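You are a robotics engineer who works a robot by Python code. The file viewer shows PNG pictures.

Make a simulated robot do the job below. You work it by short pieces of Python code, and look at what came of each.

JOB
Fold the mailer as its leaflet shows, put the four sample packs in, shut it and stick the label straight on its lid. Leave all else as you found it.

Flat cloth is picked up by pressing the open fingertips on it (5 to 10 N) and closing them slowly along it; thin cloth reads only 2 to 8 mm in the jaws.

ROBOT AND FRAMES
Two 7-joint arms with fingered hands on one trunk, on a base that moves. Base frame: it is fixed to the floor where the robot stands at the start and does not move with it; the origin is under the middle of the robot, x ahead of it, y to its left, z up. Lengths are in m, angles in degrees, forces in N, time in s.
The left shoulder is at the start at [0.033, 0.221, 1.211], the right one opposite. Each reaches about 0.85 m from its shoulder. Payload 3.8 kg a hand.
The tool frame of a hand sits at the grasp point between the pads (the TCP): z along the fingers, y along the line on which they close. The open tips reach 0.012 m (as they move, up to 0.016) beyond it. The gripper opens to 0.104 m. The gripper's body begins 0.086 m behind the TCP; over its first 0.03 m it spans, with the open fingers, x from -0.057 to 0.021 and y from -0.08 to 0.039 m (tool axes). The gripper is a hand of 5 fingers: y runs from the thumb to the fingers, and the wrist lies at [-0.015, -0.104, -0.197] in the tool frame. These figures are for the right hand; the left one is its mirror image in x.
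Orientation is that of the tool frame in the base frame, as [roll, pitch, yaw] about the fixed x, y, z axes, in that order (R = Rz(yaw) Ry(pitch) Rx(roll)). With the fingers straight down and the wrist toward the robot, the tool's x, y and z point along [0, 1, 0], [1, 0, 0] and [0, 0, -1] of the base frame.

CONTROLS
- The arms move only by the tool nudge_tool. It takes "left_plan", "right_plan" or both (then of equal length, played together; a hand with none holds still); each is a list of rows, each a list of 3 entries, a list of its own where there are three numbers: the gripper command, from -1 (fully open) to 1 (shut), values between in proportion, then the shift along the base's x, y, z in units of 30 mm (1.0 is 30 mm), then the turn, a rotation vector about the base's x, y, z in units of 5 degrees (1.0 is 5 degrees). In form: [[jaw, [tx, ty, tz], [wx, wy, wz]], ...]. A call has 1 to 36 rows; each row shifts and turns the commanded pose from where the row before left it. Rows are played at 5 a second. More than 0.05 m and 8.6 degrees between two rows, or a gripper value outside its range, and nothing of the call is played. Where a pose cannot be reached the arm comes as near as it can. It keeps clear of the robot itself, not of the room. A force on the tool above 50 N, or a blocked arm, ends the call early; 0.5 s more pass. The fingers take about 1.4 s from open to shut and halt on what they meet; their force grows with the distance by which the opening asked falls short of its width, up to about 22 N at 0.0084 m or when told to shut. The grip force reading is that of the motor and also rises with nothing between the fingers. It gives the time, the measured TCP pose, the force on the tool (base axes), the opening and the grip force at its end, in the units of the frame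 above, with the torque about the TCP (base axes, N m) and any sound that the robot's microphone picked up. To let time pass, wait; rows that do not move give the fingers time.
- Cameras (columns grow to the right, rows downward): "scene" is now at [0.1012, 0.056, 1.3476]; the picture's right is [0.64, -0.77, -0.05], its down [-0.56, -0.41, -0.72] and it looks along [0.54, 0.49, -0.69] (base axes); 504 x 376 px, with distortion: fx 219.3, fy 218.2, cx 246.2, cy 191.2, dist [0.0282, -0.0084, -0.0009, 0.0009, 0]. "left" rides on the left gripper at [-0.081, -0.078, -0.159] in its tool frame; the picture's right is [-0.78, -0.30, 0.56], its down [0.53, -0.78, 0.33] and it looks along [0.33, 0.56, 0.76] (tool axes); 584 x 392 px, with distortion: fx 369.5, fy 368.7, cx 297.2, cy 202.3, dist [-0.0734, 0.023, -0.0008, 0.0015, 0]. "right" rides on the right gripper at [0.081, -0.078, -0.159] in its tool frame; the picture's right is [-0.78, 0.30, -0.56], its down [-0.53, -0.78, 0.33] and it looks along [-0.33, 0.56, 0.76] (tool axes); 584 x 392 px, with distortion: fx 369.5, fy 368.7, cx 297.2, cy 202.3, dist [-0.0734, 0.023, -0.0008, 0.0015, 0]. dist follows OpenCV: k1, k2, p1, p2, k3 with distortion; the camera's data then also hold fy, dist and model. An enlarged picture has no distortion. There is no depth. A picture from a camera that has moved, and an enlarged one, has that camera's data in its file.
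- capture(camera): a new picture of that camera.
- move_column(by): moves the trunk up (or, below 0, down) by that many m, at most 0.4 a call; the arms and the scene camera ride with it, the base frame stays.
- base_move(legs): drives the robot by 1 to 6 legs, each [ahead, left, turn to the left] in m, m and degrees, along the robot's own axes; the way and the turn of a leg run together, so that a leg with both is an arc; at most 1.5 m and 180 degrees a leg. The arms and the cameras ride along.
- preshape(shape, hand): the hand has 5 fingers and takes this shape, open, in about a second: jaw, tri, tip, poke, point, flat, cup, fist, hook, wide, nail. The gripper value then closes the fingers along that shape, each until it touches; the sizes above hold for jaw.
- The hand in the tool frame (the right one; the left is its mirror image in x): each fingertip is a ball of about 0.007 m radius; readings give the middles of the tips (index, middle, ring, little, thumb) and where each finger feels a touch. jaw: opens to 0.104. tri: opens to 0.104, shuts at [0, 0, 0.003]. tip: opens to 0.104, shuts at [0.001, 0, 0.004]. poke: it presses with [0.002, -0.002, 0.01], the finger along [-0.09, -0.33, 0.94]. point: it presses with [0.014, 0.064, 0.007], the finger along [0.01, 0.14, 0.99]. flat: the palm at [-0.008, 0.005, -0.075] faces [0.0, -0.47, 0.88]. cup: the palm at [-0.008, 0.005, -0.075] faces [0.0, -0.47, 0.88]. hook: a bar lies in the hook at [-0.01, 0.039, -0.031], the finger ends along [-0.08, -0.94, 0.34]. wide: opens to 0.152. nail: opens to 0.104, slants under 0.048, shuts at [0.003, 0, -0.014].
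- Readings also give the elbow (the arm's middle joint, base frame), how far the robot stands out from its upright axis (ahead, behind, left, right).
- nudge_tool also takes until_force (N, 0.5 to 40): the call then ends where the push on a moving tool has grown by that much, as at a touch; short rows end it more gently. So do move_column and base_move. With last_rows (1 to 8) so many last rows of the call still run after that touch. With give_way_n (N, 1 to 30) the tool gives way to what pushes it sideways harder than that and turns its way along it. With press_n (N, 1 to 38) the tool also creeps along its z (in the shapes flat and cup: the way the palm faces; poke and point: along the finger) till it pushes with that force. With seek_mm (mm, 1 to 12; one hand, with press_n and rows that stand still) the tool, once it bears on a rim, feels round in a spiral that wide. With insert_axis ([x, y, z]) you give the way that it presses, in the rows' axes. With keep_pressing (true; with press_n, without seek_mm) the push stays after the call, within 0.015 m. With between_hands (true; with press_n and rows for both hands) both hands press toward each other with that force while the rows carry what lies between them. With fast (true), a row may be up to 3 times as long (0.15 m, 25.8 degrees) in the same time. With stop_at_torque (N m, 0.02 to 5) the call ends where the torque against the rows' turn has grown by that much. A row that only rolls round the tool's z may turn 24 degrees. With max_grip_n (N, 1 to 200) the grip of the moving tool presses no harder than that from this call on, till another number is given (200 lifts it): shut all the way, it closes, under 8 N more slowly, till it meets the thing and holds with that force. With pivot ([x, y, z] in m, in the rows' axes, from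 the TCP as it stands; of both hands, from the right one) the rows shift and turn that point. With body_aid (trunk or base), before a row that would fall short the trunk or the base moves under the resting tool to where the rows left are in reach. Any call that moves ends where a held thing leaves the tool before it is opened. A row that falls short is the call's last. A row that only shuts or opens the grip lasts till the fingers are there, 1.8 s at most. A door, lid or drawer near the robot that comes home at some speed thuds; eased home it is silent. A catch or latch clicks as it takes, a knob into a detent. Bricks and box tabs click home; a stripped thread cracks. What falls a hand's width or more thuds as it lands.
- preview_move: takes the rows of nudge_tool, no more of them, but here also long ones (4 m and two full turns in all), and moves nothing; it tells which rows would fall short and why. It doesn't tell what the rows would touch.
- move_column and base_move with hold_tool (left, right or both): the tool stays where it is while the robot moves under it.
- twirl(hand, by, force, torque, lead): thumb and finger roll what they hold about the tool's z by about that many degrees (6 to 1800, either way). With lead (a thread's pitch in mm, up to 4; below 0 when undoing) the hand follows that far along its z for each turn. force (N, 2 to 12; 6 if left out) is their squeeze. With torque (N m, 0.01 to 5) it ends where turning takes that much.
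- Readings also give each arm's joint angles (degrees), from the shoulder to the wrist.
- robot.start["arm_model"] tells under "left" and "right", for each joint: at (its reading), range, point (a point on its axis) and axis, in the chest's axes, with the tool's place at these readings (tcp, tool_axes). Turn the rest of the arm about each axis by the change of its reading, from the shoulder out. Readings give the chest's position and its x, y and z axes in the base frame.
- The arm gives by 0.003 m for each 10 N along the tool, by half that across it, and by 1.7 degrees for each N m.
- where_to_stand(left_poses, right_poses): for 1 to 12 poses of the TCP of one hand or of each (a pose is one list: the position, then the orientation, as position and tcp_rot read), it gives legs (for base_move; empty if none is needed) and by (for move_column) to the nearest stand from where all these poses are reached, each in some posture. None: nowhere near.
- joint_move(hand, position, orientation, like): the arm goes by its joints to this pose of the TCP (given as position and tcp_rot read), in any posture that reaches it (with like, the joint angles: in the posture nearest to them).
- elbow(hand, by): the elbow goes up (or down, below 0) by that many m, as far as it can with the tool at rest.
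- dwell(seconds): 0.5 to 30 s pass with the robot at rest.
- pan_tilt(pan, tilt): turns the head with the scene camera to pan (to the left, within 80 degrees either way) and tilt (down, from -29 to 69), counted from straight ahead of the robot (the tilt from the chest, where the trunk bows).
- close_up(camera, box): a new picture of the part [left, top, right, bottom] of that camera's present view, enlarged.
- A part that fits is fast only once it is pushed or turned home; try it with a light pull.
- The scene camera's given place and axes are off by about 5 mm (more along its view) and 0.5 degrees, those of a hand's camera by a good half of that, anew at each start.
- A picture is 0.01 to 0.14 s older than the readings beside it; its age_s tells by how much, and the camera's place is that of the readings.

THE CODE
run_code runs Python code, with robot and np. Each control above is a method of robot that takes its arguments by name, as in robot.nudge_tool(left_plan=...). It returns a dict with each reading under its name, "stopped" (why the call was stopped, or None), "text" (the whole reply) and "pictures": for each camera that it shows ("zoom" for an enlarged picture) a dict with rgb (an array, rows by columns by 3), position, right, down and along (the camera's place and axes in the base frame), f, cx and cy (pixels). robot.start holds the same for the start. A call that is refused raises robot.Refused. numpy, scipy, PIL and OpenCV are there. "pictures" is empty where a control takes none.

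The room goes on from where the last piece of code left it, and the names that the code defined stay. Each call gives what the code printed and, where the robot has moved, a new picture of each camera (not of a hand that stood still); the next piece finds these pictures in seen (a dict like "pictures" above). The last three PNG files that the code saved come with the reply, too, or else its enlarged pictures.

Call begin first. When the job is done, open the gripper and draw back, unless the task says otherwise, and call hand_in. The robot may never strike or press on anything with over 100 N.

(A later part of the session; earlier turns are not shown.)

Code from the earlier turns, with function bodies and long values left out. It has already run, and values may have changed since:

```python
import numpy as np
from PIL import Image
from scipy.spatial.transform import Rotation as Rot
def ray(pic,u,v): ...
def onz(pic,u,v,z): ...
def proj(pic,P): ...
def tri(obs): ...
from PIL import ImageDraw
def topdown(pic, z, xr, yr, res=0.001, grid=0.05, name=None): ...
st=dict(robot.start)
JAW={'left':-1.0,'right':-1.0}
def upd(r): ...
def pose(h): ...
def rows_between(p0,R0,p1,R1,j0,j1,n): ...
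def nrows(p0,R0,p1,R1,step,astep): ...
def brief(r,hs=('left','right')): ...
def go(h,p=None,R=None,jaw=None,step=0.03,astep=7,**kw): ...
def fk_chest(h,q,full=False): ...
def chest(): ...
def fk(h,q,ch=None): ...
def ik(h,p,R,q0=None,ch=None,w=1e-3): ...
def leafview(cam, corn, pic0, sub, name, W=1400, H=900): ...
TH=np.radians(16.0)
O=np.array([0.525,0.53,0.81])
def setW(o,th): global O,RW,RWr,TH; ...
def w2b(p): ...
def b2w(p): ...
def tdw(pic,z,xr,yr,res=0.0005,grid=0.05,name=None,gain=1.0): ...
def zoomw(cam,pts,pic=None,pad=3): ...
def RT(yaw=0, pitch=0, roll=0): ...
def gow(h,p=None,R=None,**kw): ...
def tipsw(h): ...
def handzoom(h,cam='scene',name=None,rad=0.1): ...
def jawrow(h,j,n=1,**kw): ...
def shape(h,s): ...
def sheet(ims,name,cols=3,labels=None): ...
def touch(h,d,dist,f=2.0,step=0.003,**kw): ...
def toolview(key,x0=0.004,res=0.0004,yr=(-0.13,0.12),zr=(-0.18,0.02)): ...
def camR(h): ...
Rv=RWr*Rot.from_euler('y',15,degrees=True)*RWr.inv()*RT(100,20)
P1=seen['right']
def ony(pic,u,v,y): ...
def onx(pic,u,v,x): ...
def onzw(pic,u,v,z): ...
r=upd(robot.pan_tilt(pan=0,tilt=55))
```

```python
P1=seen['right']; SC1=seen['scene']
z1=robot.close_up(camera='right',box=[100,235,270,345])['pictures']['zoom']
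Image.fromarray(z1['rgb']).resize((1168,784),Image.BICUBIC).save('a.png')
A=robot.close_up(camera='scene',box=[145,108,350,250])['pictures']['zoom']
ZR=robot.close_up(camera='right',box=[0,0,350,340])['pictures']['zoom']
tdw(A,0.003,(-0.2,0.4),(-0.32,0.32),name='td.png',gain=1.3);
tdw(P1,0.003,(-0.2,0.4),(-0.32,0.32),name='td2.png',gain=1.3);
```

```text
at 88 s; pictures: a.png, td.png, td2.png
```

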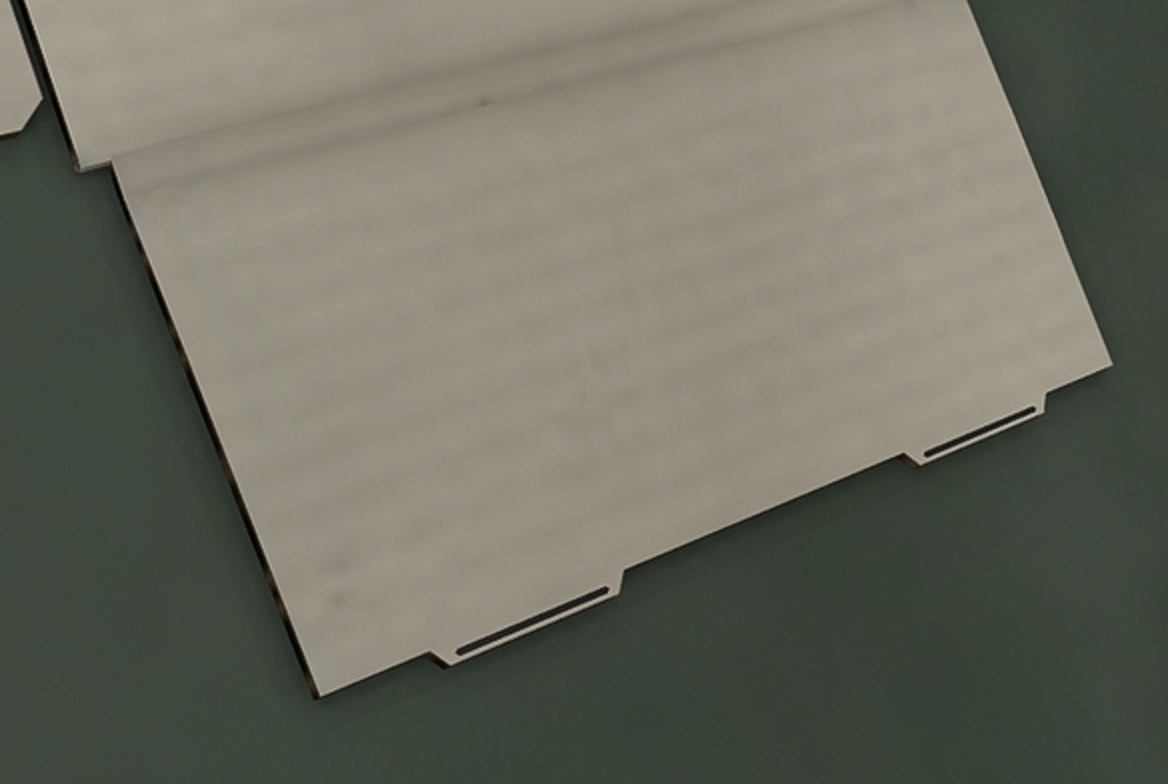

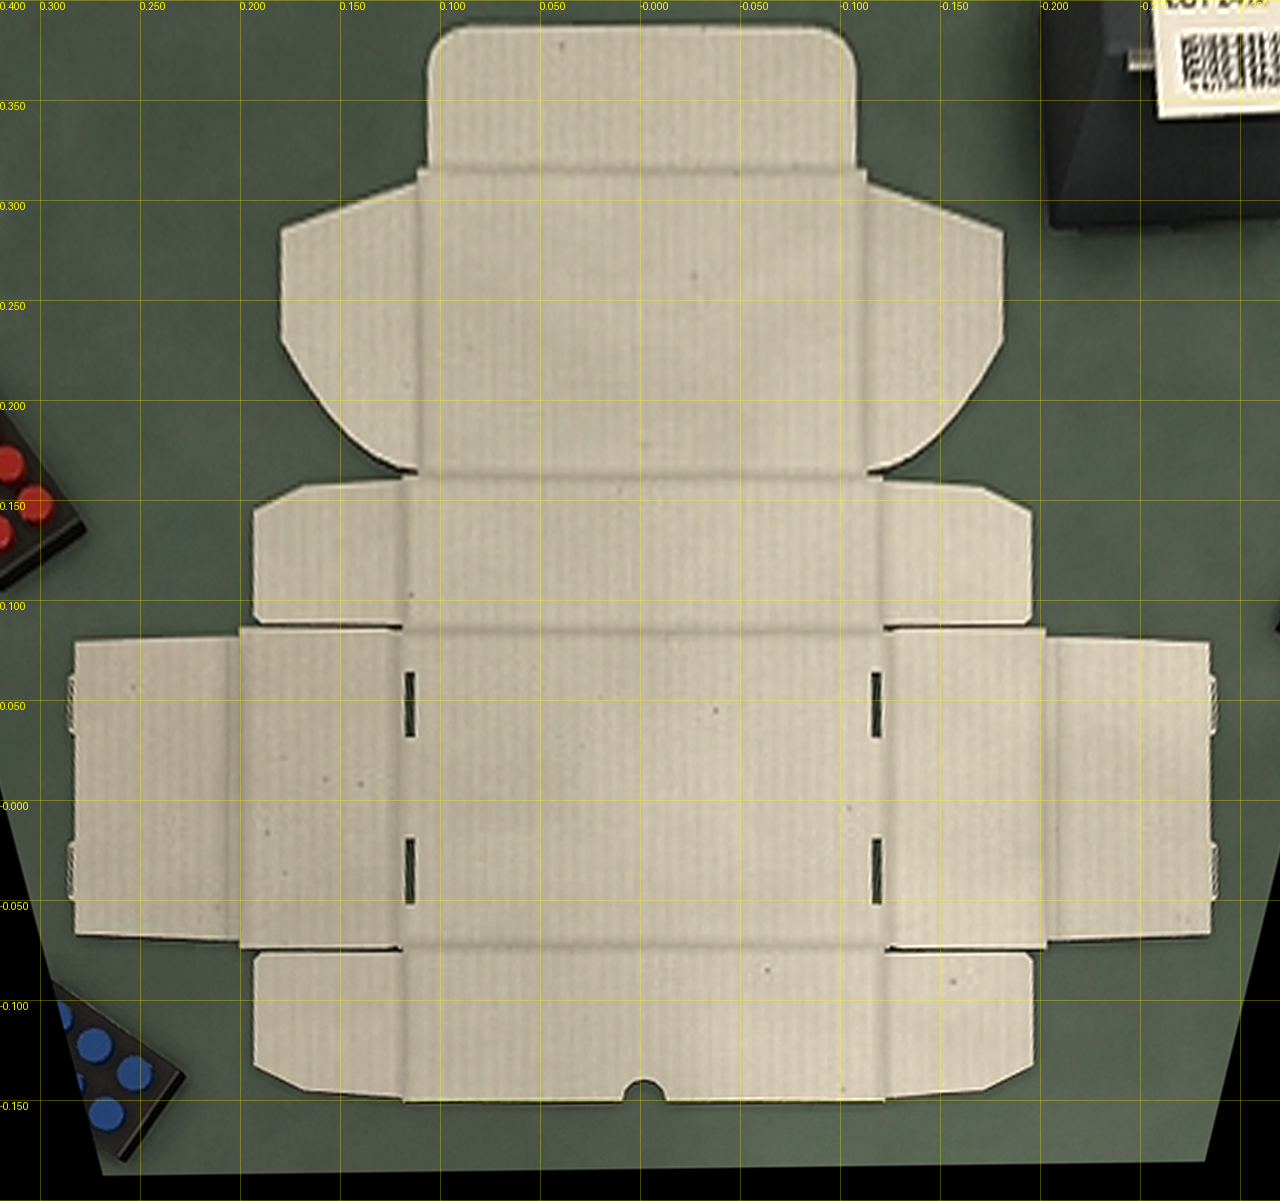

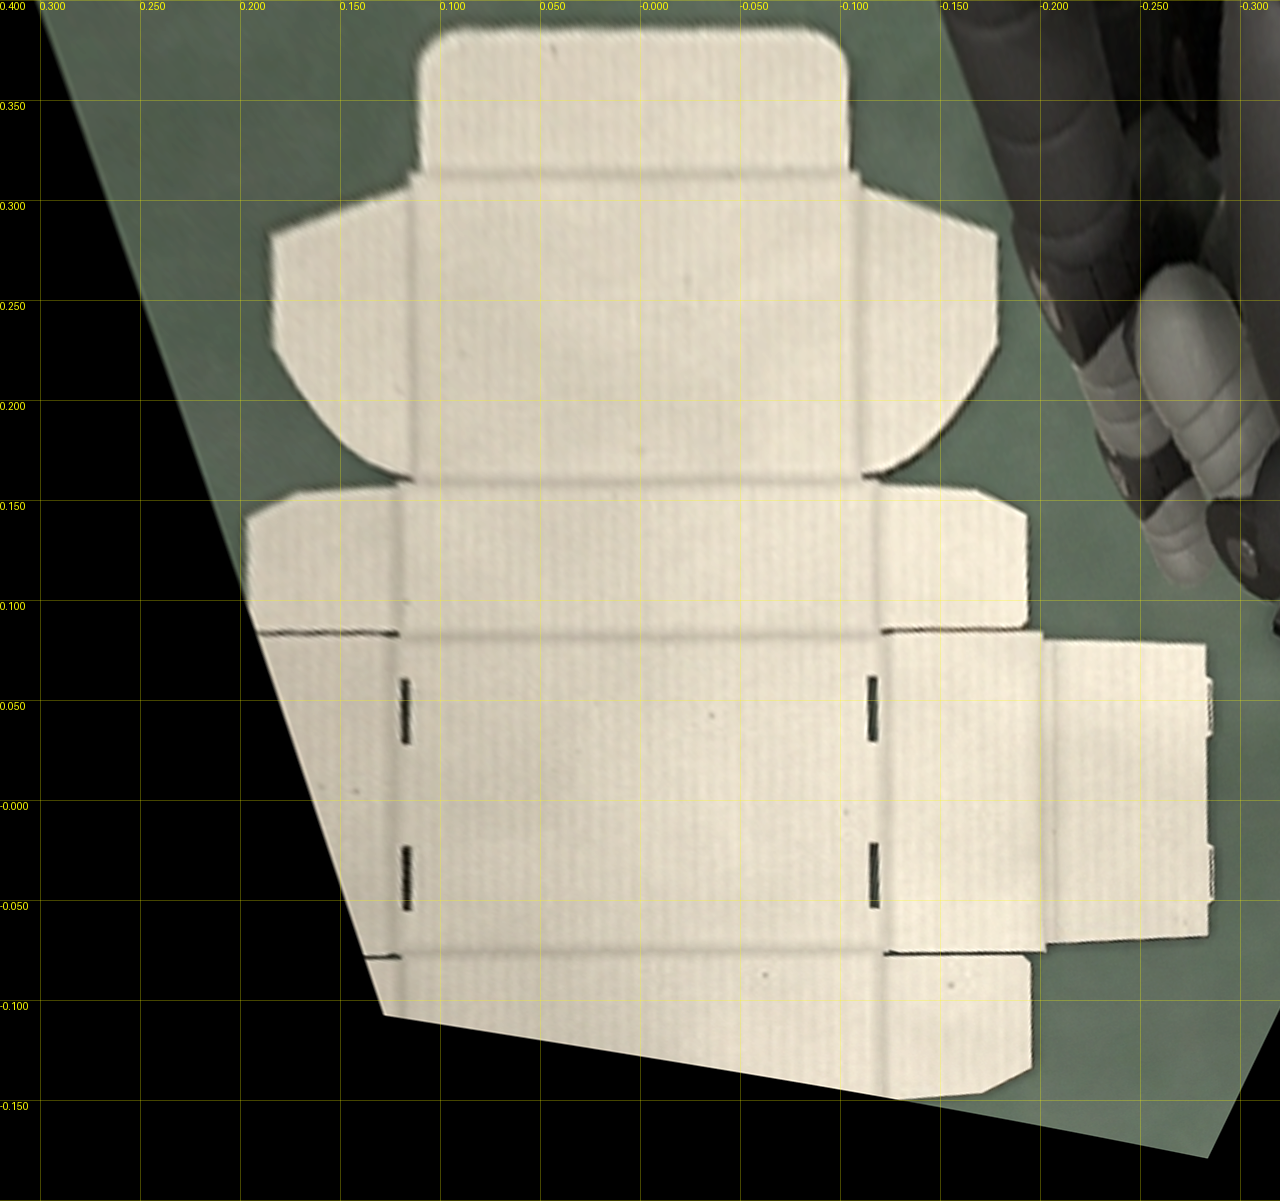

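```python
setW(w2b([0.005,-0.0005,0]),TH+np.radians(0.15))
ZM=0.0015
def mir(poly): return [(x,-y) for x,y in poly]
PAN={}
def addp(n,parent,poly,hp=None,ax=None): PAN[n]=dict(parent=parent,poly=np.array([(x,y,ZM) for x,y in poly]),hp=None if hp is None else np.array([hp[0],hp[1],ZM]),ax=None if ax is None else np.array(ax,float))
addp('base',None,[(-.0785,-.1235),(.0785,-.1235),(.0785,.1235),(-.0785,.1235)])
addp('front','base',[(-.0785,-.1205),(-.0785,.1205),(-.1555,.1205),(-.1555,-.1205)],(-.0785,0),(0,1,0))
addp('back','base',[(.0785,-.120),(.0785,.120),(.156,.120),(.156,-.120)],(.0785,0),(0,-1,0))
addp('lid','back',[(.156,-.112),(.156,.112),(.309,.112),(.309,-.112)],(.156,0),(0,-1,0))
addp('tuck','lid',[(.309,-.107),(.309,.107),(.362,.107),(.375,.101),(.381,.087),(.381,-.087),(.375,-.101),(.362,-.107)],(.309,0),(0,-1,0))
for s,t in ((1,'L'),(-1,'R')):
    m=(lambda p:p) if s==1 else mir
    addp('fe'+t,'front',m([(-.082,.1195),(-.082,.192),(-.085,.1945),(-.138,.1945),(-.151,.170),(-.154,.1195)]),(0,s*.1195),(s,0,0))
    addp('be'+t,'back',m([(.082,.1195),(.082,.192),(.085,.1945),(.138,.1945),(.151,.170),(.154,.1195)]),(0,s*.1195),(s,0,0))
    addp('out'+t,'base',m([(-.080,.1235),(.080,.1235),(.080,.2015),(-.080,.2015)]),(0,s*.1235),(s,0,0))
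    addp('str'+t,'out'+t,m([(-.076,.2015),(.076,.2015),(.076,.208),(-.076,.208)]),(0,s*.2015),(s,0,0))
    addp('in'+t,'str'+t,m([(-.076,.208),(.076,.208),(.073,.284),(-.073,.284)]),(0,s*.208),(s,0,0))
    addp('dust'+t,'lid',m([(.159,.112),(.163,.128),(.175,.145),(.195,.162),(.224,.1805),(.279,.1805),(.303,.112)]),(0,s*.112),(s,0,0))
BOX=dict(x=0,y=0,yaw=0)
def boxT(B):
    T={}
    Rb=Rot.from_euler('z',B.get('yaw',0),degrees=True).as_matrix(); T['base']=(Rb,np.array([B.get('x',0),B.get('y',0),B.get('z',0)]))
    for n,p in PAN.items():
        if n=='base': continue
        R0,t0=T[p['parent']]; Ri=Rot.from_rotvec(p['ax']*np.radians(B.get(n,0))).as_matrix()
        T[n]=(R0@Ri,t0+R0@(p['hp']-Ri@p['hp']))
    return T
def boxpt(B,n,x,y,off=0):
    R,t=boxT(B)[n]; return R@np.array([x,y,ZM+off])+t
def boxpolys(B):
    T=boxT(B); return {n:PAN[n]['poly']@T[n][0].T+T[n][1] for n in PAN}
def overlay(pic,B,name=None,scale=2,extra=None,gain=1.2,only=None):
    im=np.clip(pic['rgb']*gain,0,255).astype(np.uint8)
    I=Image.fromarray(im).resize((im.shape[1]*scale,im.shape[0]*scale),Image.BICUBIC); D=ImageDraw.Draw(I,'RGBA')
    if B is not None:
      for n,P in boxpolys(B).items():
        if only and n not in only: continue
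        P=np.vstack([P,P[:1]]); P=np.vstack([np.linspace(P[i],P[i+1],6) for i in range(len(P)-1)])
        Pb=w2b(P)
        if ((Pb-pic['position'])@pic['along']).min()<0.02: continue
        uv=(proj(pic,Pb)+0.5)*scale-0.5
        D.line([tuple(a) for a in uv],fill=(255,0,0,170),width=1)
    if extra is not None:
        for u,v in (proj(pic,w2b(np.array(extra)))+0.5)*scale-0.5: D.ellipse([u-2,v-2,u+2,v+2],fill=(0,255,255))
    if name: I.save(name)
    return np.array(I)
# hand capsule model (right hand, mm, tool frame)
def chain(pts,rs): return [(pts[i],pts[i+1],rs[i]) for i in range(len(pts)-1)]
COMMON=[((8,26,-80),(6,-50,-118),13),((-11,28,-79),(-12,-52,-120),14),((-28,25,-80),(-26,-52,-120),14),((-44,20,-82),(-38,-50,-118),12),
        ((-15,-62,-136),(-15,-80,-160),35),((-15,-80,-160),(-15,-104,-197),40),((81,-78,-159),(85,-88,-170),24),((81,-85,-165),(10,-85,-160),10)]
CURL=chain([(-11,31,-78),(-11,31,-30),(-10,4,-30),(-9,-4,-47)],[8,8,7])+chain([(-27,28,-80),(-26,25,-35),(-25,0,-36),(-25,-7,-55)],[8,8,7])+chain([(-42,22,-82),(-40,18,-46),(-38,-2,-45),(-37,-10,-62)],[8,8,7])
def fing(m,p,d,t): return chain([m,p,d,t],[8.5,8,7.3])
def thumb(p,d,t): return chain([(10,-30,-92),p,d,t],[13,9.5,8])
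def lerp(a,b,s): return tuple(np.array(a)*(1-s)+np.array(b)*s)
def handcaps(shape,j=-1):
    s=(j+1)/2
    if shape in('jaw','tip'):
        C=fing((6,29,-80),lerp((6,45,-37),(6,17,-35),s),lerp((6,53,-12),(6,9,-10),s),lerp((6,59,3),(6,7,4),s))
        C+=thumb(lerp((6,-42,-50),(6,-28,-47),s),lerp((2,-54,-18),(2,-17,-16),s),lerp((0,-60,2),(0,-8,3),s))
        if shape=='jaw':
            C+=fing((-11,31,-78),lerp((-11,61,-40),(-11,33,-29),s),lerp((-11,63,-13),(-11,19,-6),s),lerp((-11,59,4),(-11,7,4),s))
            C+=fing((-27,28,-80),lerp((-27,50,-40),(-27,24,-35),s),lerp((-28,57,-16),(-27,14,-12),s),lerp((-28,60,0),(-27,8,0),s))
            C+=fing((-42,22,-82),lerp((-42,38,-52),(-42,16,-46),s),lerp((-43,49,-33),(-42,12,-27),s),lerp((-43,57,-19),(-42,10,-12),s))
        else: C+=CURL
    elif shape=='nail':
        C=fing((6,29,-80),(3,56,-42),(2,44,-19),(1,28,-14.4))+thumb((6,-44,-52),(3,-51,-20),(1,-28,-15.4))+CURL
    elif shape=='poke':
        C=fing((6,29,-80),(4,17,-35),(3,8,-11),(2,1,3.3))+thumb((8,-43,-51),(7,-22,-26),(6,-3,-41))+CURL
    elif shape=='point':
        C=fing((6,29,-80),(11,53,-41),(13,61,-17),(14,62.5,0))+thumb((14,-17,-51),(16,10,-29),(18,30,-27))
        C+=chain([(-11,31,-78),(-11,22,-32),(-10,-3,-38),(-9,-7,-57)],[8,8,7])+chain([(-27,28,-80),(-26,20,-37),(-25,-4,-42),(-25,-10,-63)],[8,8,7])+CURL[6:]
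    elif shape=='flat':
        C=fing((6,29,-80),(9,66,-55),(11,85,-38),(12,97,-25))+fing((-11,31,-78),(-11,72,-52),(-11,93,-33),(-11,106,-19.5))+fing((-27,28,-80),(-30,65,-54),(-32,85,-36),(-33,96.5,-24))+fing((-42,22,-82),(-49,50,-60),(-53,64,-46),(-56,75,-36))
        C+=thumb((25,8,-72),(35,37,-56),(41,56,-47))
    elif shape=='hook':
        C=fing((6,29,-80),(8,60,-48),(8,52,-22),(8,33,-15))+fing((-11,31,-78),(-11,66,-46),(-11,56,-18),(-11,37,-11))+fing((-27,28,-80),(-29,59,-49),(-29,50,-23),(-29.5,31,-16))+fing((-42,22,-82),(-45,46,-56),(-46,38,-35),(-46,22,-30))
        C+=thumb((28,4,-70),(41,30,-53),(49,48,-42))
    return C+COMMON
def handsph(h,p,R,shape,j=-1,q=None):
    P=[];r_=[]
    for a,b,rad in handcaps(shape,j):
        a=np.array(a,float);b=np.array(b,float);n=max(2,int(np.linalg.norm(b-a)/5)+1)
        P.append(np.linspace(a,b,n)); r_+= [rad]*n
    P=np.vstack(P)/1000; r_=np.array(r_)/1000
    if h=='left': P[:,0]*=-1
    T=P.copy(); P=b2w(w2b(p)+R.apply(P))
    if q is not None:
        _,_,pts,_=fk(h,q); F=b2w(np.linspace(pts[5],pts[3],20)); P=np.vstack([P,F]); r_=np.concatenate([r_,np.linspace(0.033,0.045,20)]); T=np.vstack([T,np.full((20,3),9.)])
    return P,r_,T
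def polydist(P,n,T):
    R,t=T[n]; L=(P-t)@R; poly=PAN[n]['poly'][:,:2]; dz=np.abs(L[:,2]-ZM); X=L[:,:2]
    a=poly;b=np.roll(poly,-1,0);e=b-a
    w=X[:,None]-a[None]; tt=np.clip((w*e).sum(2)/(e*e).sum(1),0,1); d=np.linalg.norm(w-tt[...,None]*e,axis=2).min(1)
    cr=e[None,:,0]*w[...,1]-e[None,:,1]*w[...,0]; ins=(cr>=0).all(1)|(cr<=0).all(1)
    d[ins]=0; return np.hypot(d,dz)-0.0015
def clear(h,p,R,shape,B,j=-1,q=None,thr=0.01):
    P,r_,TT=handsph(h,p,R,shape,j,q); T=boxT(B); out={}
    for n in PAN:
        d=polydist(P,n,T)-r_; i=d.argmin()
        if d[i]<thr: out[n]=(round(d[i]*1000,1),tuple(int(v) for v in np.round(TT[i]*1000)))
    d=np.where(P[:,0]>-0.225-r_,P[:,2]-r_,1); i=d.argmin()
    if d[i]<thr: out['table']=(round(d[i]*1000,1),tuple(int(v) for v in np.round(TT[i]*1000)))
    return {k:(float(v[0]),v[1]) for k,v in out.items()}
def handhand(a,b):
    d=np.linalg.norm(a[0][:,None]-b[0][None],axis=2)-a[1][:,None]-b[1][None]; i,j=np.unravel_index(d.argmin(),d.shape)
    return round(float(d[i,j])*1000,1),(a[2][i]*1000).round().tolist(),(b[2][j]*1000).round().tolist()
def cursph(h):
    p,R=pose(h); return handsph(h,b2w(p),R,st[h+'_shape'],JAW[h],st[h+'_joint angles'])
overlay(A,BOX,'a.png')
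overlay(P1,BOX,'b.png',extra=cursph('right')[0][:120]);
```

```text
at 88 s; pictures: a.png, b.png
```

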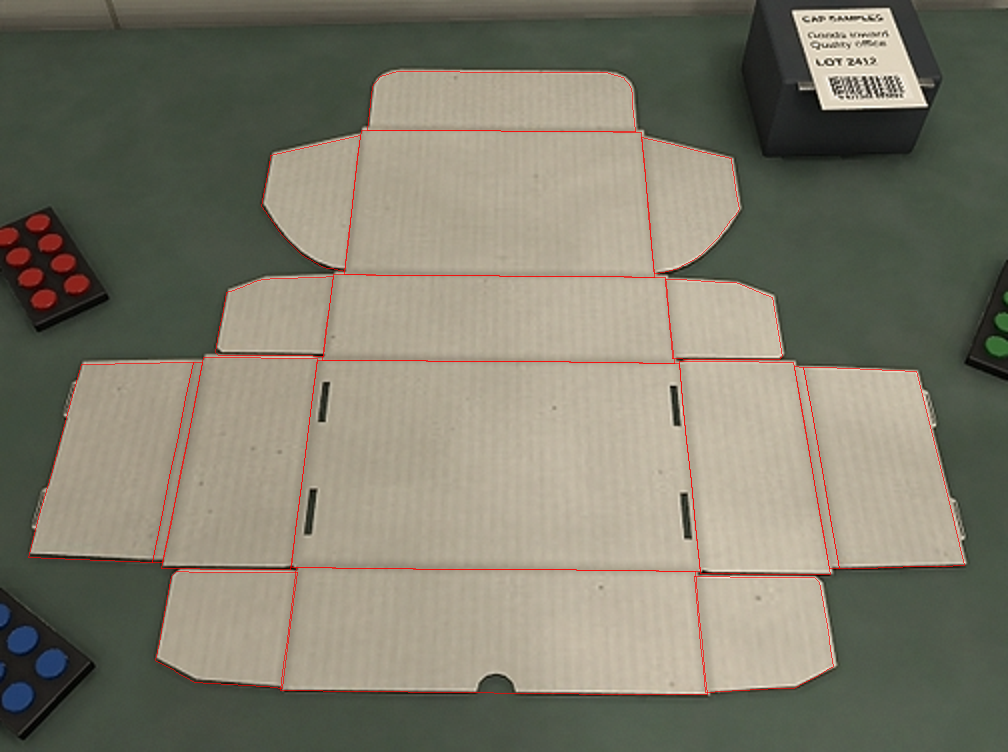

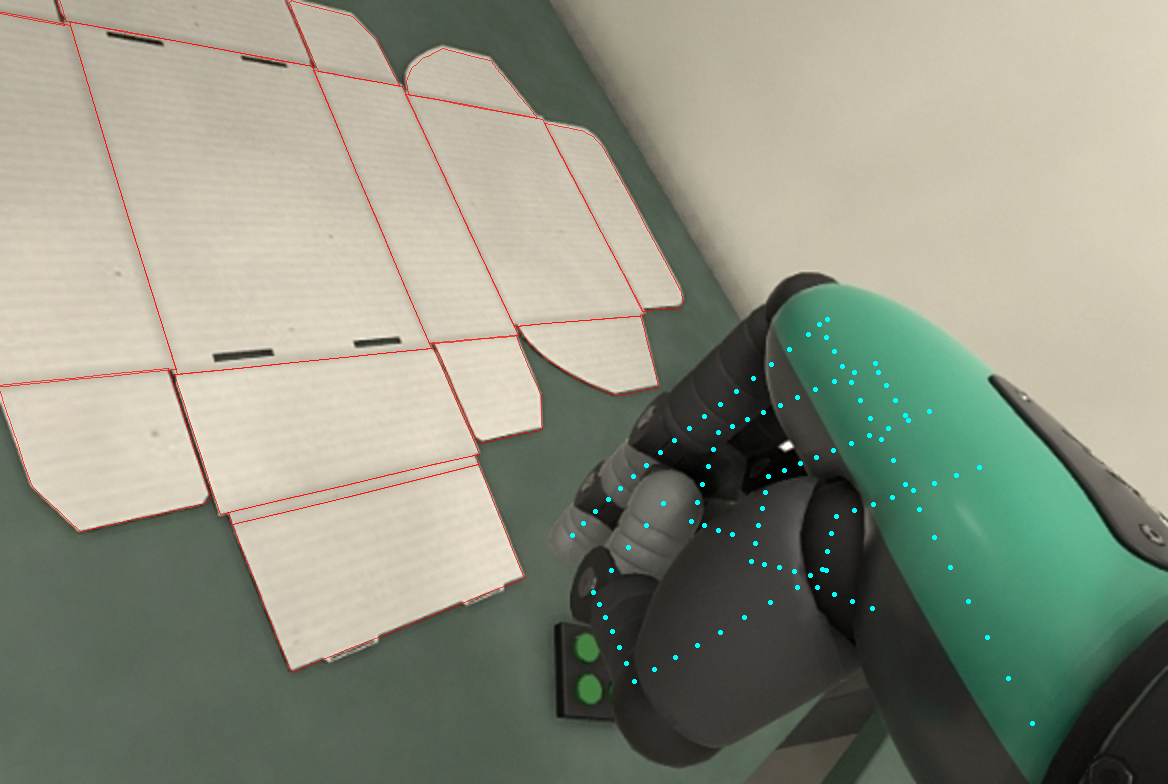

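```python
def triw(obs):
    P,e=tri(obs); return b2w(P),np.round(e,4)
LP=robot.capture(camera='left')['pictures']['left']
print(triw([(SC1,68,135),(LP,445,97)]),triw([(SC1,108,246),(LP,552,272)]))
for yaw in (-90,-70,-50):
    R=RT(yaw,0); q,e,ea=ik('left',w2b([-0.01,0.05,0.012]),R,q0=[20,60,-30,110,70,-50,0]); print(yaw,q,e,ea,b2w(fk('left',q)[2][[3,5]]).tolist())
for yaw in (0,20,40):
    R=RT(yaw,7); q,e,ea=ik('right',w2b([-0.135,-0.07,0.0]),R,q0=[20,60,-30,110,70,-50,0]); print(yaw,q,e,ea,b2w(fk('right',q)[2][[3,5]]).tolist())
print(st['left_joint angles'],st['right_joint angles'])
```

```text
(array([-0.017 ,  0.3761,  0.2641]), array([0.0012, 0.0012])) (array([-0.1697,  0.3714,  0.0102]), array([0.0007, 0.0007]))
-90 [ 36.2742  25.8733 -50.763   76.7122  74.8474 -65.2728 -64.0133] 0.00299618015062377 0.0037025073077606337 [[-0.2724170309178772, 0.3238071181145489, 0.2622593785054334], [0.004952069064688546, 0.15446054266235543, 0.2093114785238994]]
-70 [ 32.3709  30.9068 -52.4646  86.5097  64.2846 -53.9481 -38.0648] 0.00187433568351126 0.002016840610123386 [[-0.29338636670909857, 0.34664512207235765, 0.2596116233114549], [-0.03165879691614015, 0.15329781420833014, 0.20930093369395816]]
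-50 [ 27.2013  31.988  -51.3574  93.9932  44.2435 -50.2071  -8.1516] 0.0011507613423438242 0.0010384571154534162 [[-0.3143519064210063, 0.35166319577450994, 0.24971007732256287], [-0.06565794271169816, 0.1396878536455008, 0.20929593672786104]]
0 [ -9.4057  27.1578 -46.3671 118.4559 -27.5141 -65.3472  60.3593] 0.002742617571895095 0.006210819055431533 [[-0.46787321173969465, -0.3414672509437518, 0.20833320234748262], [-0.26270284405527444, -0.085117758973563, 0.1831151822985901]]
20 [-15.8256  27.5503 -35.2171 120.2264 -10.1929 -49.7684  30.7928] 0.002463835382980852 0.005682496996324656 [[-0.49319432269389785, -0.3474194875753637, 0.21520091657329662], [-0.24985500032650418, -0.1278745868083626, 0.1830987497896732]]
40 [ -8.3944  37.8682 -37.5734 118.7088  14.989  -42.1513   9.7681] 0.0017798455378499924 0.004046471961312326 [[-0.4546505498394476, -0.3920961852660652, 0.23479147769414752], [-0.22315862182628476, -0.1636558418691073, 0.18309063900133235]]
[-23.4, 60.9, 77.1, 118.0, 83.6, -106.3, -0.4] [11.3, 110.5, -34.6, 125.4, 138.0, -17.8, -54.6]
at 88 s; pictures: none, as the robot has not moved
```

```python
LEAF=np.array([[a*(-0.17)+(1-a)*(-0.017),y,a*0.01+(1-a)*0.264] for a in np.linspace(0,1,12) for y in np.linspace(0.373,0.85,20)])
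def leafclear(h='left'):
    P,r_,_=cursph(h); _,_,pts,_=fk(h,st[h+'_joint angles']); U=b2w(np.linspace(pts[1],pts[3],12))
    P=np.vstack([P,U]); r_=np.concatenate([r_,np.full(12,0.055)])
    return round(float((np.linalg.norm(P[:,None]-LEAF[None],axis=2)-r_[:,None]).min()),3)
def prev(h,wps,jaw=None):
    p0,R0=pose(h); rows=[]; j=JAW[h] if jaw is None else jaw
    for p,R in wps:
        p=w2b(p); R=R0 if R is None else R
        rows+=rows_between(p0,R0,p,R,j,j,nrows(p0,R0,p,R,0.045,8.5)); p0,R0=p,R
    t=robot.preview_move(**{h+'_plan':rows[:36]})['text']; print(len(rows),'rows:',t.split('\n')[0]); return t
prev('left',[([-0.08,0.25,0.36],RT(-40,10)),([-0.01,0.05,0.12],RT(-80,0))])
r=gow('left',[-0.08,0.25,0.36],RT(-40,10)); print(b2w(st['left_elbow']),leafclear())
r=gow('left',[-0.03,0.1,0.22],RT(-70,0)); print(b2w(st['left_elbow']),leafclear())
```

```text
15 rows: every row is in reach
left [0.4, 0.7542, 1.163] [170.0, 0.1, 64.8] F [-0.3, -0.1, -0.3] open 0.1037 gf 0.0
  W: [-0.0796  0.2501  0.363 ] Fw [-0.3155 -0.022  -0.3   ] q [-19.8, 76.5, 39.8, 132.9, 95.7, -64.3, -4.0]
[-0.4418  0.5049  0.4181] 0.155
left [0.4859, 0.6192, 1.0174] [-180.0, 0.0, 34.3] F [0.2, 0.2, -0.6] open 0.1037 gf 0.0
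  W: [-0.0301  0.0979  0.2174] Fw [ 0.2436  0.1438 -0.6   ] q [-58.8, 131.8, 45.1, 112.5, 121.7, -28.8, -32.0]
[-0.2486  0.4223  0.5598] 0.187
at 94 s; pictures: scene, left
```

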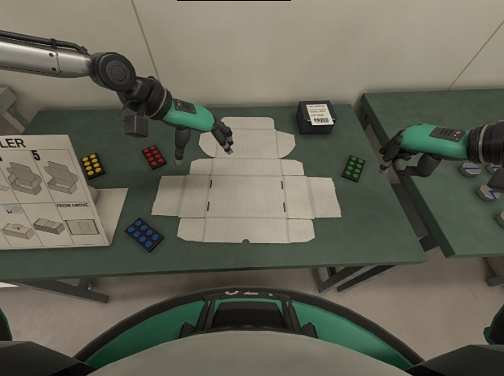

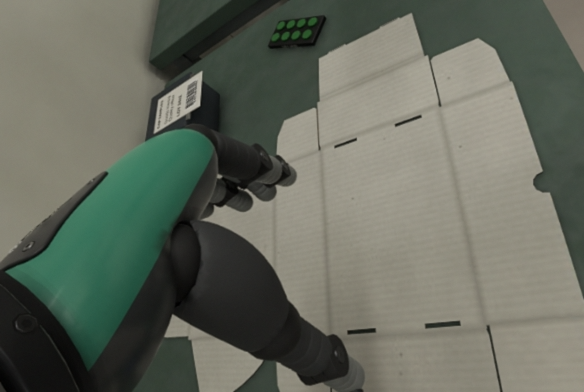

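```python
r=upd(robot.elbow(hand='left',by=-0.13)); print(st['left_joint angles'],b2w(st['left_elbow']),leafclear(),r['stopped'])
r=gow('left',[-0.005,0.045,0.10],RT(-80,0)); print(b2w(st['left_elbow']),leafclear())
```

```text
[-64.3, 127.8, 53.1, 113.0, 114.1, -33.6, -27.3] [-0.2545  0.4375  0.5302] 0.188 None
left [0.5103, 0.592, 0.9401] [180.0, -0.1, 27.7] F [0.9, 0.7, -0.3] open 0.1037 gf 0.1
  W: [-0.0133  0.0655  0.1401] Fw [ 1.0462  0.4533 -0.3   ] q [-67.6, 146.8, 39.6, 100.8, 145.3, -19.9, -58.5]
[-0.1961  0.3627  0.5412] 0.168
at 96 s; pictures: scene, left
```

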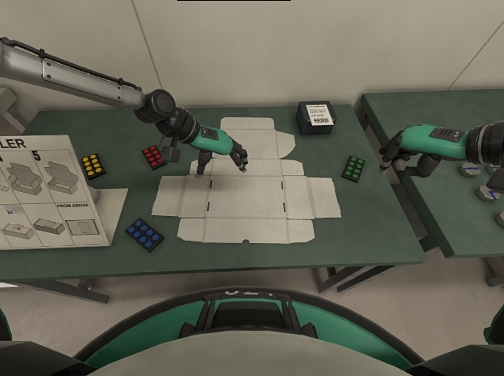

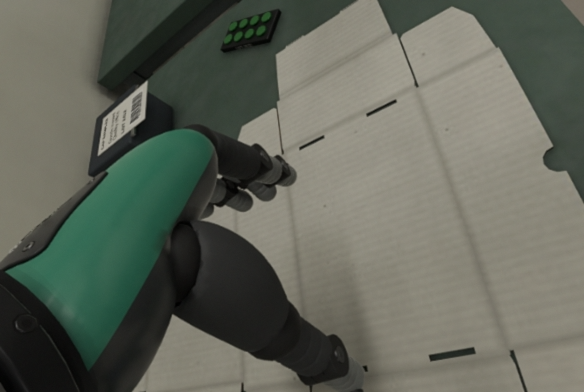

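```python
r=gow('left',[-0.05,0.12,0.27],RT(-60,0))
def jpath(h,q1,n=11):
    q0=np.array(st[h+'_joint angles'])
    for s in np.linspace(0,1,n):
        q=q0+(np.array(q1)-q0)*s; P,Rt,pts,_=fk(h,q)
        sp=handsph(h,b2w(P),Rot.from_matrix(Rt),st[h+'_shape'],JAW[h],q)
        lc=(np.linalg.norm(sp[0][:,None]-LEAF[None],axis=2)-sp[1][:,None]).min()
        o='right' if h=='left' else 'left'
        print(round(s,1),b2w(P),'elb',b2w(pts[3]),'leaf %.3f'%lc,'minz %.3f'%(sp[0][:,2]-sp[1]).min(),'other',handhand(sp,cursph(o))[0])
q1,e,ea=ik('left',w2b([-0.05,0.12,0.27]),RT(-60,0),q0=[45,70,-30,100,90,-60,-30]); print(q1,e,ea)
jpath('left',q1)
```

```text
left [0.4601, 0.636, 1.0698] [-180.0, -0.1, 44.3] F [0.4, 0.9, -0.5] open 0.1037 gf 0.1
  W: [-0.0509  0.1206  0.2698] Fw [ 0.6119  0.7717 -0.5   ] q [-33.6, 133.6, 27.2, 122.9, 129.0, -23.4, -23.3]
[ 48.7184  56.8752 -42.3018 122.728   79.94   -72.518   -6.664 ] 0.0010413598968876732 0.0015904078048450492
0.0 [-0.0506  0.1208  0.2714] elb [-0.2974  0.4193  0.6272] leaf 0.200 minz 0.260 other 335.5
0.1 [-0.04    0.1779  0.2863] elb [-0.3348  0.4472  0.6176] leaf 0.151 minz 0.275 other 395.7
0.2 [-0.0393  0.2232  0.2941] elb [-0.3678  0.4704  0.5977] leaf 0.116 minz 0.283 other 443.8
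0.3 [-0.0438  0.2545  0.2944] elb [-0.3936  0.4884  0.5691] leaf 0.098 minz 0.284 other 476.8
0.4 [-0.0496  0.2704  0.2885] elb [-0.41    0.5007  0.5344] leaf 0.090 minz 0.277 other 493.8
0.5 [-0.054   0.2711  0.2791] elb [-0.4157  0.5071  0.4964] leaf 0.089 minz 0.267 other 494.9
0.6 [-0.0557  0.2579  0.2694] elb [-0.4101  0.5075  0.4585] leaf 0.095 minz 0.257 other 481.4
0.7 [-0.0548  0.2331  0.2623] elb [-0.3939  0.5018  0.4238] leaf 0.109 minz 0.250 other 455.6
0.8 [-0.0525  0.1997  0.2596] elb [-0.3684  0.4902  0.3954] leaf 0.133 minz 0.247 other 420.3
0.9 [-0.0505  0.1609  0.2623] elb [-0.3357  0.4731  0.3755] leaf 0.165 minz 0.251 other 378.9
1.0 [-0.05  0.12  0.27] elb [-0.2988  0.4508  0.3659] leaf 0.196 minz 0.259 other 335.0
at 97 s; pictures: scene, left
```

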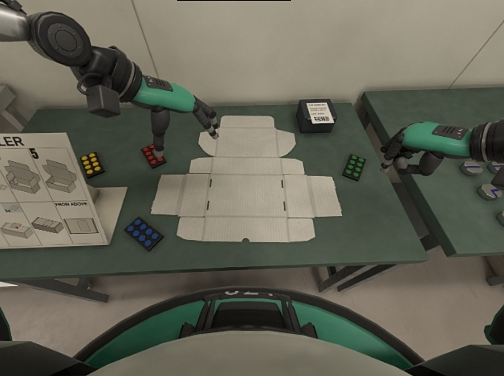

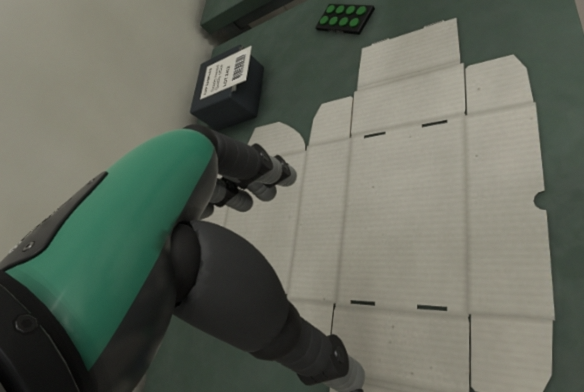

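```python
def jmove(h,p,R,like):
    r=upd(robot.joint_move(hand=h,position=w2b(p).tolist(),orientation=R.as_euler('xyz',degrees=True).tolist(),like=[float(v) for v in like]))
    print(h,'W',b2w(st[h+'_position']),'q',st[h+'_joint angles'],r['stopped']); return r
jmove('left',[-0.05,0.12,0.27],RT(-60,0),q1)
r=gow('left',[-0.005,0.045,0.05],RT(-80,0)); print(b2w(st['left_elbow']),leafclear())
q1,e,ea=ik('right',w2b([-0.10,-0.25,0.2]),RT(30,7),q0=[10,50,-30,120,30,-50,10]); print(q1,e,ea)
jpath('right',q1,6)
```

```text
left W [-0.0491  0.12    0.2709] q [48.5, 56.5, -41.3, 122.7, 80.1, -73.3, -6.8] None
left [0.5219, 0.5739, 0.8481] [179.7, -0.2, 24.7] F [0.0, 0.5, -0.6] open 0.1037 gf 0.1
  W: [-0.0066  0.045   0.0481] Fw [ 0.1248  0.4842 -0.6   ] q [40.6, 32.9, -56.8, 88.2, 74.0, -59.2, -44.5]
[-0.2671  0.3557  0.2773] 0.12
[-22.9486  44.011   19.7605 140.7172  56.4907 -68.9019  -4.7564] 0.0033328320617999558 0.0022240080147667074
0.0 [-0.0697 -0.2985  0.2203] elb [-0.4246 -0.5043  0.5626] leaf 0.648 minz 0.210 other 306.6
0.2 [-0.1    -0.2125  0.2081] elb [-0.4063 -0.517   0.4987] leaf 0.566 minz 0.198 other 233.6
0.4 [-0.1184 -0.1672  0.2081] elb [-0.405  -0.5162  0.432 ] leaf 0.520 minz 0.198 other 201.5
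0.6 [-0.117  -0.1582  0.2106] elb [-0.4206 -0.5021  0.3685] leaf 0.512 minz 0.200 other 196.0
0.8 [-0.1039 -0.1855  0.2097] elb [-0.4512 -0.4753  0.3138] leaf 0.540 minz 0.199 other 214.2
1.0 [-0.1  -0.25  0.2 ] elb [-0.4931 -0.4371  0.2727] leaf 0.599 minz 0.190 other 267.0
at 102 s; pictures: scene, left
```

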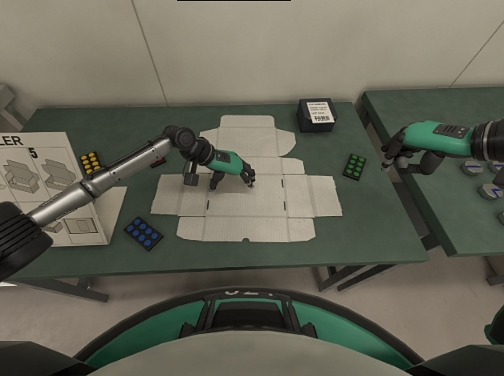

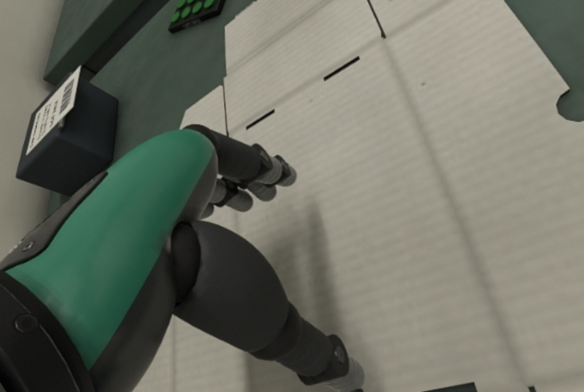

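```python
r=gow('left',[0.003,0.045,0.022],RT(-80,0))
r=touch('left',[0,0,-1],0.02,2.0,0.002); print(r.get('left_touch'))
def hold(h,f,n=8):
    r=upd(robot.nudge_tool(**{h+'_plan':[[JAW[h],[0,0,0],[0,0,0]]]*n},press_n=f,keep_pressing=True))
    print('hold',r['stopped'],b2w(r[h+'_position']),'F',np.array(r[h+'_contact_force'])@RW,r.get(h+'_touch'),r[h+'_fingertips']); return r
r=hold('left',12)
jmove('right',[-0.10,-0.25,0.2],RT(30,7),q1)
shape('right','nail'); jawrow('right',0.2)
r=gow('right',[-0.140,-0.075,0.03],RT(0,7)); print(tipsw('right'),handhand(cursph('left'),cursph('right')))
```

```text
left [0.5306, 0.5749, 0.8225] [-179.7, 0.4, 24.2] F [0.5, -0.3, 0.4] open 0.1037 gf 0.1
  W: [0.0021 0.0438 0.0225] Fw [ 0.4093 -0.4153  0.4   ] q [40.7, 29.9, -57.3, 81.5, 74.8, -58.3, -49.1]
touch stopped in row 6 (left hand): the force on the tool changed by as much as was asked; the commanded pose now lies on the row's line, as far along as the tool got W [0.0051 0.0438 0.0146] F [ 0.1937 -0.0499  0.8   ] tips [ 0.0089 -0.0152  0.0117]
[None, [0.0092, 0.0619, 0.012], None, None, None]
hold None [0.0044 0.0437 0.013 ] F [-1.9189  2.9729 11.4   ] [None, [0.0091, 0.0615, 0.0121], None, None, None] [[-0.0063, 0.0588, 0.0026], [0.0109, 0.0576, 0.0042], [0.0279, 0.0608, 0.0007], [0.0427, 0.0572, -0.0195], [0.0003, -0.0589, 0.0013]]
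right W [-0.0998 -0.2515  0.2007] q [-23.0, 45.1, 19.5, 140.5, 56.5, -68.3, -4.1] None
right [0.4228, 0.4245, 0.8295] [173.0, -0.3, 104.6] F [0.4, 0.9, 0.2] open 0.0414 gf 0.1
  W: [-0.1398 -0.0749  0.0295] Fw [0.6119 0.7717 0.2   ] q [-24.2, 12.3, -31.8, 126.2, -29.8, -61.3, 38.8]
[[-0.114  -0.0742  0.0469]
 [-0.15   -0.0841  0.0772]
 [-0.1532 -0.1006  0.0828]
 [-0.1549 -0.1114  0.09  ]
 [-0.1704 -0.0742  0.0412]] (104.5, [-6.0, 43.0, -42.0], [3.0, 56.0, -42.0])
at 117 s; pictures: scene, right, left
```

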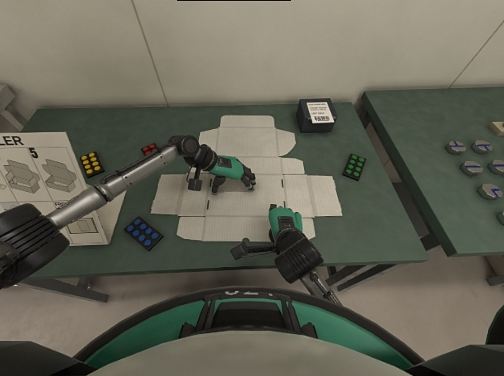

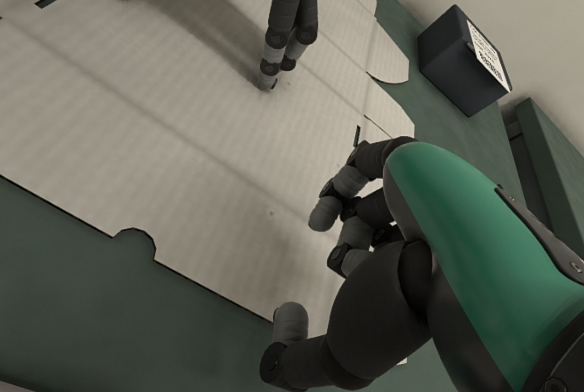

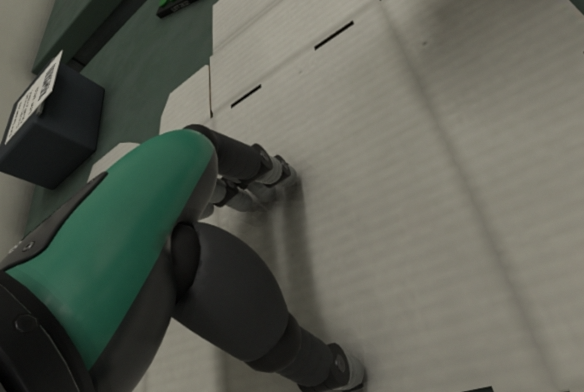

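```python
p,R=pose('left'); R1=RT(-80,1.3); piv=R.apply([0.009,0.0615,0.012])
dr=(np.degrees((R1*R.inv()).as_rotvec())/5/3).tolist()
r=upd(robot.nudge_tool(left_plan=[[-1,[0,0,0],dr]]*3+[[-1,[0,0,0],[0,0,0]]]*4,pivot=piv.tolist(),press_n=12,keep_pressing=True))
print(r['stopped'],b2w(r['left_position']),r['left_contact_force'],r['left_torque'],r.get('left_touch'))
r=gow('right',[-0.138,-0.075,0.008],RT(0,7))
r=touch('right',[0,0,-1],0.018,2.0,0.0015); print(r.get('right_touch'),tipsw('right'))
```

```text
None [0.0057 0.0424 0.0128] [0.0, -0.2, 12.6] [-0.67, -0.45, -0.02] [None, [0.0094, 0.0625, 0.0122], None, None, [-0.001, -0.0549, 0.009]]
right [0.4237, 0.4266, 0.8094] [172.8, 0.2, 104.0] F [0.6, 0.9, -0.4] open 0.0414 gf 0.1
  W: [-0.1384 -0.0731  0.0094] Fw [ 0.8056  0.7218 -0.4   ] q [-23.9, 11.5, -31.7, 122.1, -31.6, -58.5, 40.7]
touch stopped in row 9 (right hand): the force on the tool changed by as much as was asked; the commanded pose now lies on the row's line, as far along as the tool got W [-0.137  -0.0744 -0.0035] F [ 0.4153  0.4093 -0.2   ] tips [-0.1112 -0.0738  0.0139]
None [[-0.1112 -0.0738  0.0139]
 [-0.1474 -0.083   0.0442]
 [-0.1507 -0.0995  0.05  ]
 [-0.1526 -0.1102  0.0573]
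 [-0.1675 -0.0718  0.008 ]]
at 124 s; pictures: scene, right
```

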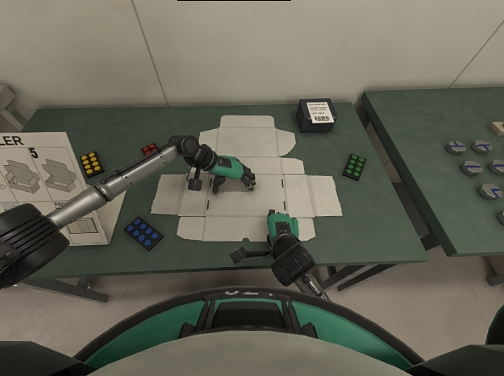

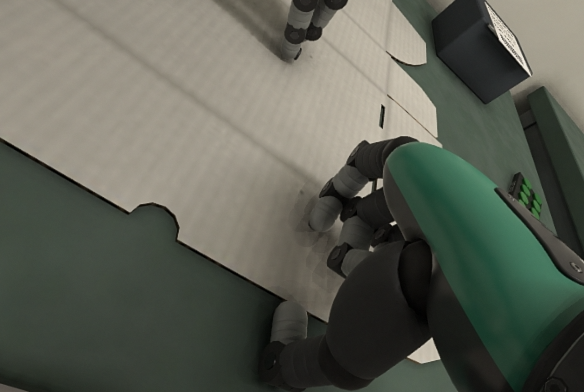

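```python
def nud(h,d=(0,0,0),w=(0,0,0),n=1,still=0,jaw=None,show=True,**kw):
    if jaw is not None: JAW[h]=jaw
    rows=[[JAW[h],(RW@np.array(d,float)/n/0.03).tolist(),(RW@np.array(w,float)/n/5).tolist()]]*n+[[JAW[h],[0,0,0],[0,0,0]]]*still
    r=upd(robot.nudge_tool(**{h+'_plan':rows},**kw))
    if show: rep(h,r)
    return r
def rep(h,r):
    t=tipsw(h); p,R=pose(h)
    tc=[None if c is None else b2w(p+R.apply(c)).round(4).tolist() for c in (r.get(h+'_touch') or [])]
    print(h,'W',b2w(p),'F',(np.array(r[h+'_contact_force'])@RW).round(1),'idx',t[0],'th',t[4],'touch',tc,r['stopped'] or '')
    if 'mean' in r['text']:
        for l in r['text'].split('\n'):
            if 'mean' in l and h in l: print('   ',l)
r=nud('right',still=3,press_n=3)
for i in range(4):
    r=nud('right',[0.003,0,0],n=2,still=2,press_n=3)
print(r['text'])
robot.close_up(camera='right',box=[220,260,380,370]);
```

```text
right W [-0.1376 -0.074  -0.0036] F [-0.9  0.   2.7] idx [-0.1118 -0.0735  0.0138] th [-0.1687 -0.0732  0.0078] touch [None, None, None, None, [-0.1692, -0.0762, -0.0009]] 
    right_mean force: [-0.72, -0.08, 2.69]
right W [-0.1352 -0.0741 -0.0037] F [-1.6 -0.5  4.9] idx [-0.1093 -0.0736  0.0136] th [-0.1662 -0.0733  0.0079] touch [None, None, None, None, [-0.1676, -0.0769, -0.0007]] 
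    right_mean force: [-1.39, -0.36, 4.2]
right W [-0.1339 -0.074  -0.0028] F [-3.5 -1.3  2. ] idx [-0.108  -0.0734  0.0145] th [-0.1646 -0.0725  0.0081] touch [None, None, None, None, [-0.1604, -0.0755, 0.0003]] 
    right_mean force: [-4.41, -2.18, 3.48]
right W [-0.1314 -0.0745 -0.0034] F [-5.2 -0.5  1.6] idx [-0.1054 -0.0739  0.0139] th [-0.1619 -0.0738  0.0079] touch [None, None, None, None, [-0.1573, -0.0772, 0.001]] 
    right_mean force: [-5.51, -1.78, 1.51]
right W [-0.1281 -0.0733 -0.0045] F [-4.9 -0.7  1.1] idx [-0.1021 -0.0726  0.0128] th [-0.1565 -0.0711  0.0074] touch [None, None, None, None, [-0.1525, -0.0759, 0.0001]] 
    right_mean force: [-4.83, -2.04, 0.05]
clock: 131.8
left_position: [0.5347, 0.575, 0.8138]
left_tcp_rot: [178.8, -0.4, 24.6]
left_contact_force: [0.7, 1.9, 11.4]
left_mean force: [1.58, 1.21, 12.3]
left_still pressing with: 12
left_torque: [-0.57, -0.34, 0.14]
left_opening: 0.0997
left_gripper_force: 0.0
left_shape: jaw
left_fingertips: [[-0.0063, 0.0588, 0.0026], [0.0107, 0.0582, 0.0045], [0.0279, 0.0608, 0.0007], [0.0427, 0.0572, -0.0195], [0.0001, -0.0584, 0.0016]]
left_touch: [-, [0.0081, 0.0609, 0.0127], -, -, -]
left_joint angles: [39.6, 29.0, -56.8, 79.2, 75.6, -56.1, -51.9]
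left_elbow: [0.1994, 0.7939, 1.0692]
right_position: [0.4338, 0.429, 0.7955]
right_tcp_rot: [173.1, 0.3, 104.2]
right_contact_force: [-4.6, -1.9, 1.1]
right_mean force: [-4.83, -2.04, 0.05]
right_torque: [0.0, -0.01, 0.0]
right_opening: 0.0413
right_gripper_force: 0.0
right_shape: nail
right_fingertips: [[0.0007, 0.0278, -0.0141], [-0.0089, -0.0043, -0.0486], [-0.0254, -0.0068, -0.0547], [-0.0361, -0.0077, -0.0621], [0.002, -0.0268, -0.0152]]
right_touch: [-, -, -, -, [-0.0027, -0.0237, -0.0075]]
right_joint angles: [-22.0, 10.9, -31.0, 118.6, -30.8, -57.0, 40.8]
right_elbow: [0.0956, 0.1379, 0.9928]
right joints allow a turn about the tool's z of: [10.0, -290.0]
trunk travel left (down, up): [-0.341, 0.115]
robot x, y, heading: [0.0999, 0.412, 15.0]
stands out: [0.528, 0.338, 0.421, 0.353]
chest position: [0.078, 0.4067, 1.2697]
chest axes: [[0.9651, 0.2593, -0.0352], [-0.2595, 0.9657, -0.0001], [0.0339, 0.0093, 0.9994]]
head pan, tilt: [0.0, 54.9]
at 132 s; pictures: scene, right, left, 162_zoom.png
```

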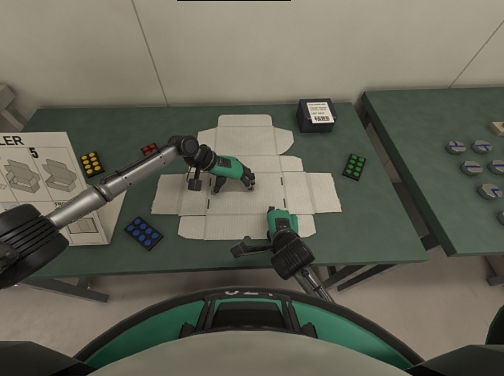

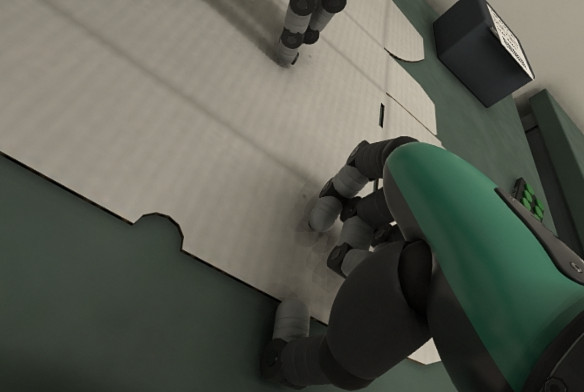

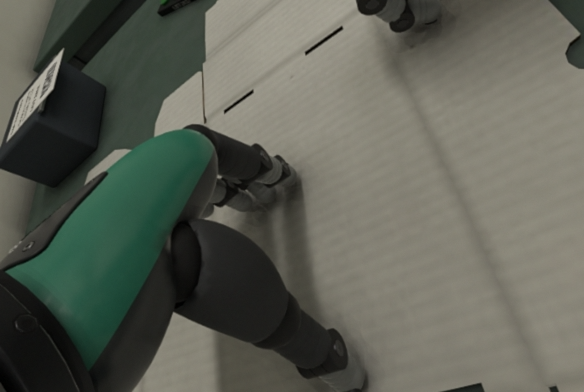

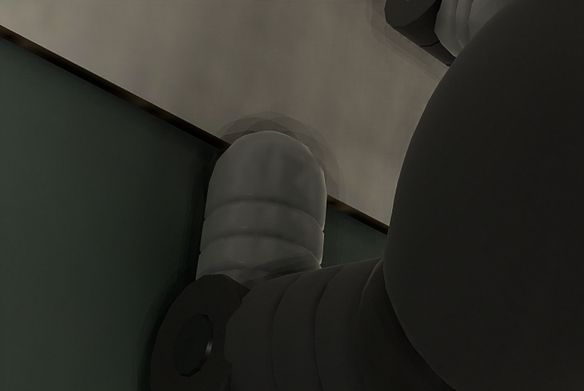

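```python
for i in range(3):
    r=nud('right',[0.0007,0,0.002],n=2,still=2)
z1=robot.close_up(camera='right',box=[120,200,380,370]);
```

```text
right W [-0.1263 -0.0736 -0.002 ] F [-2.9 -1.7 -0.5] idx [-0.1004 -0.073   0.0153] th [-0.1565 -0.0721  0.0094] touch [None, None, None, None, [-0.1504, -0.0751, 0.0011]] 
    right_mean force: [-2.63, -1.41, -0.78]
right W [-0.1263 -0.0751 -0.0006] F [-4.6 -2.   0. ] idx [-0.1004 -0.0745  0.0167] th [-0.1576 -0.0721  0.0105] touch [None, None, None, None, [-0.1511, -0.0755, 0.0038]] 
    right_mean force: [-3.5, -2.41, -0.57]
right W [-0.1253 -0.0759  0.0018] F [-5.3 -2.  -1.1] idx [-0.0994 -0.0752  0.0191] th [-0.1565 -0.073   0.013 ] touch [None, None, None, None, [-0.1507, -0.0754, 0.0059]] 
    right_mean force: [-4.22, -3.59, -0.86]
at 136 s; pictures: scene, right, 167_zoom.png
```

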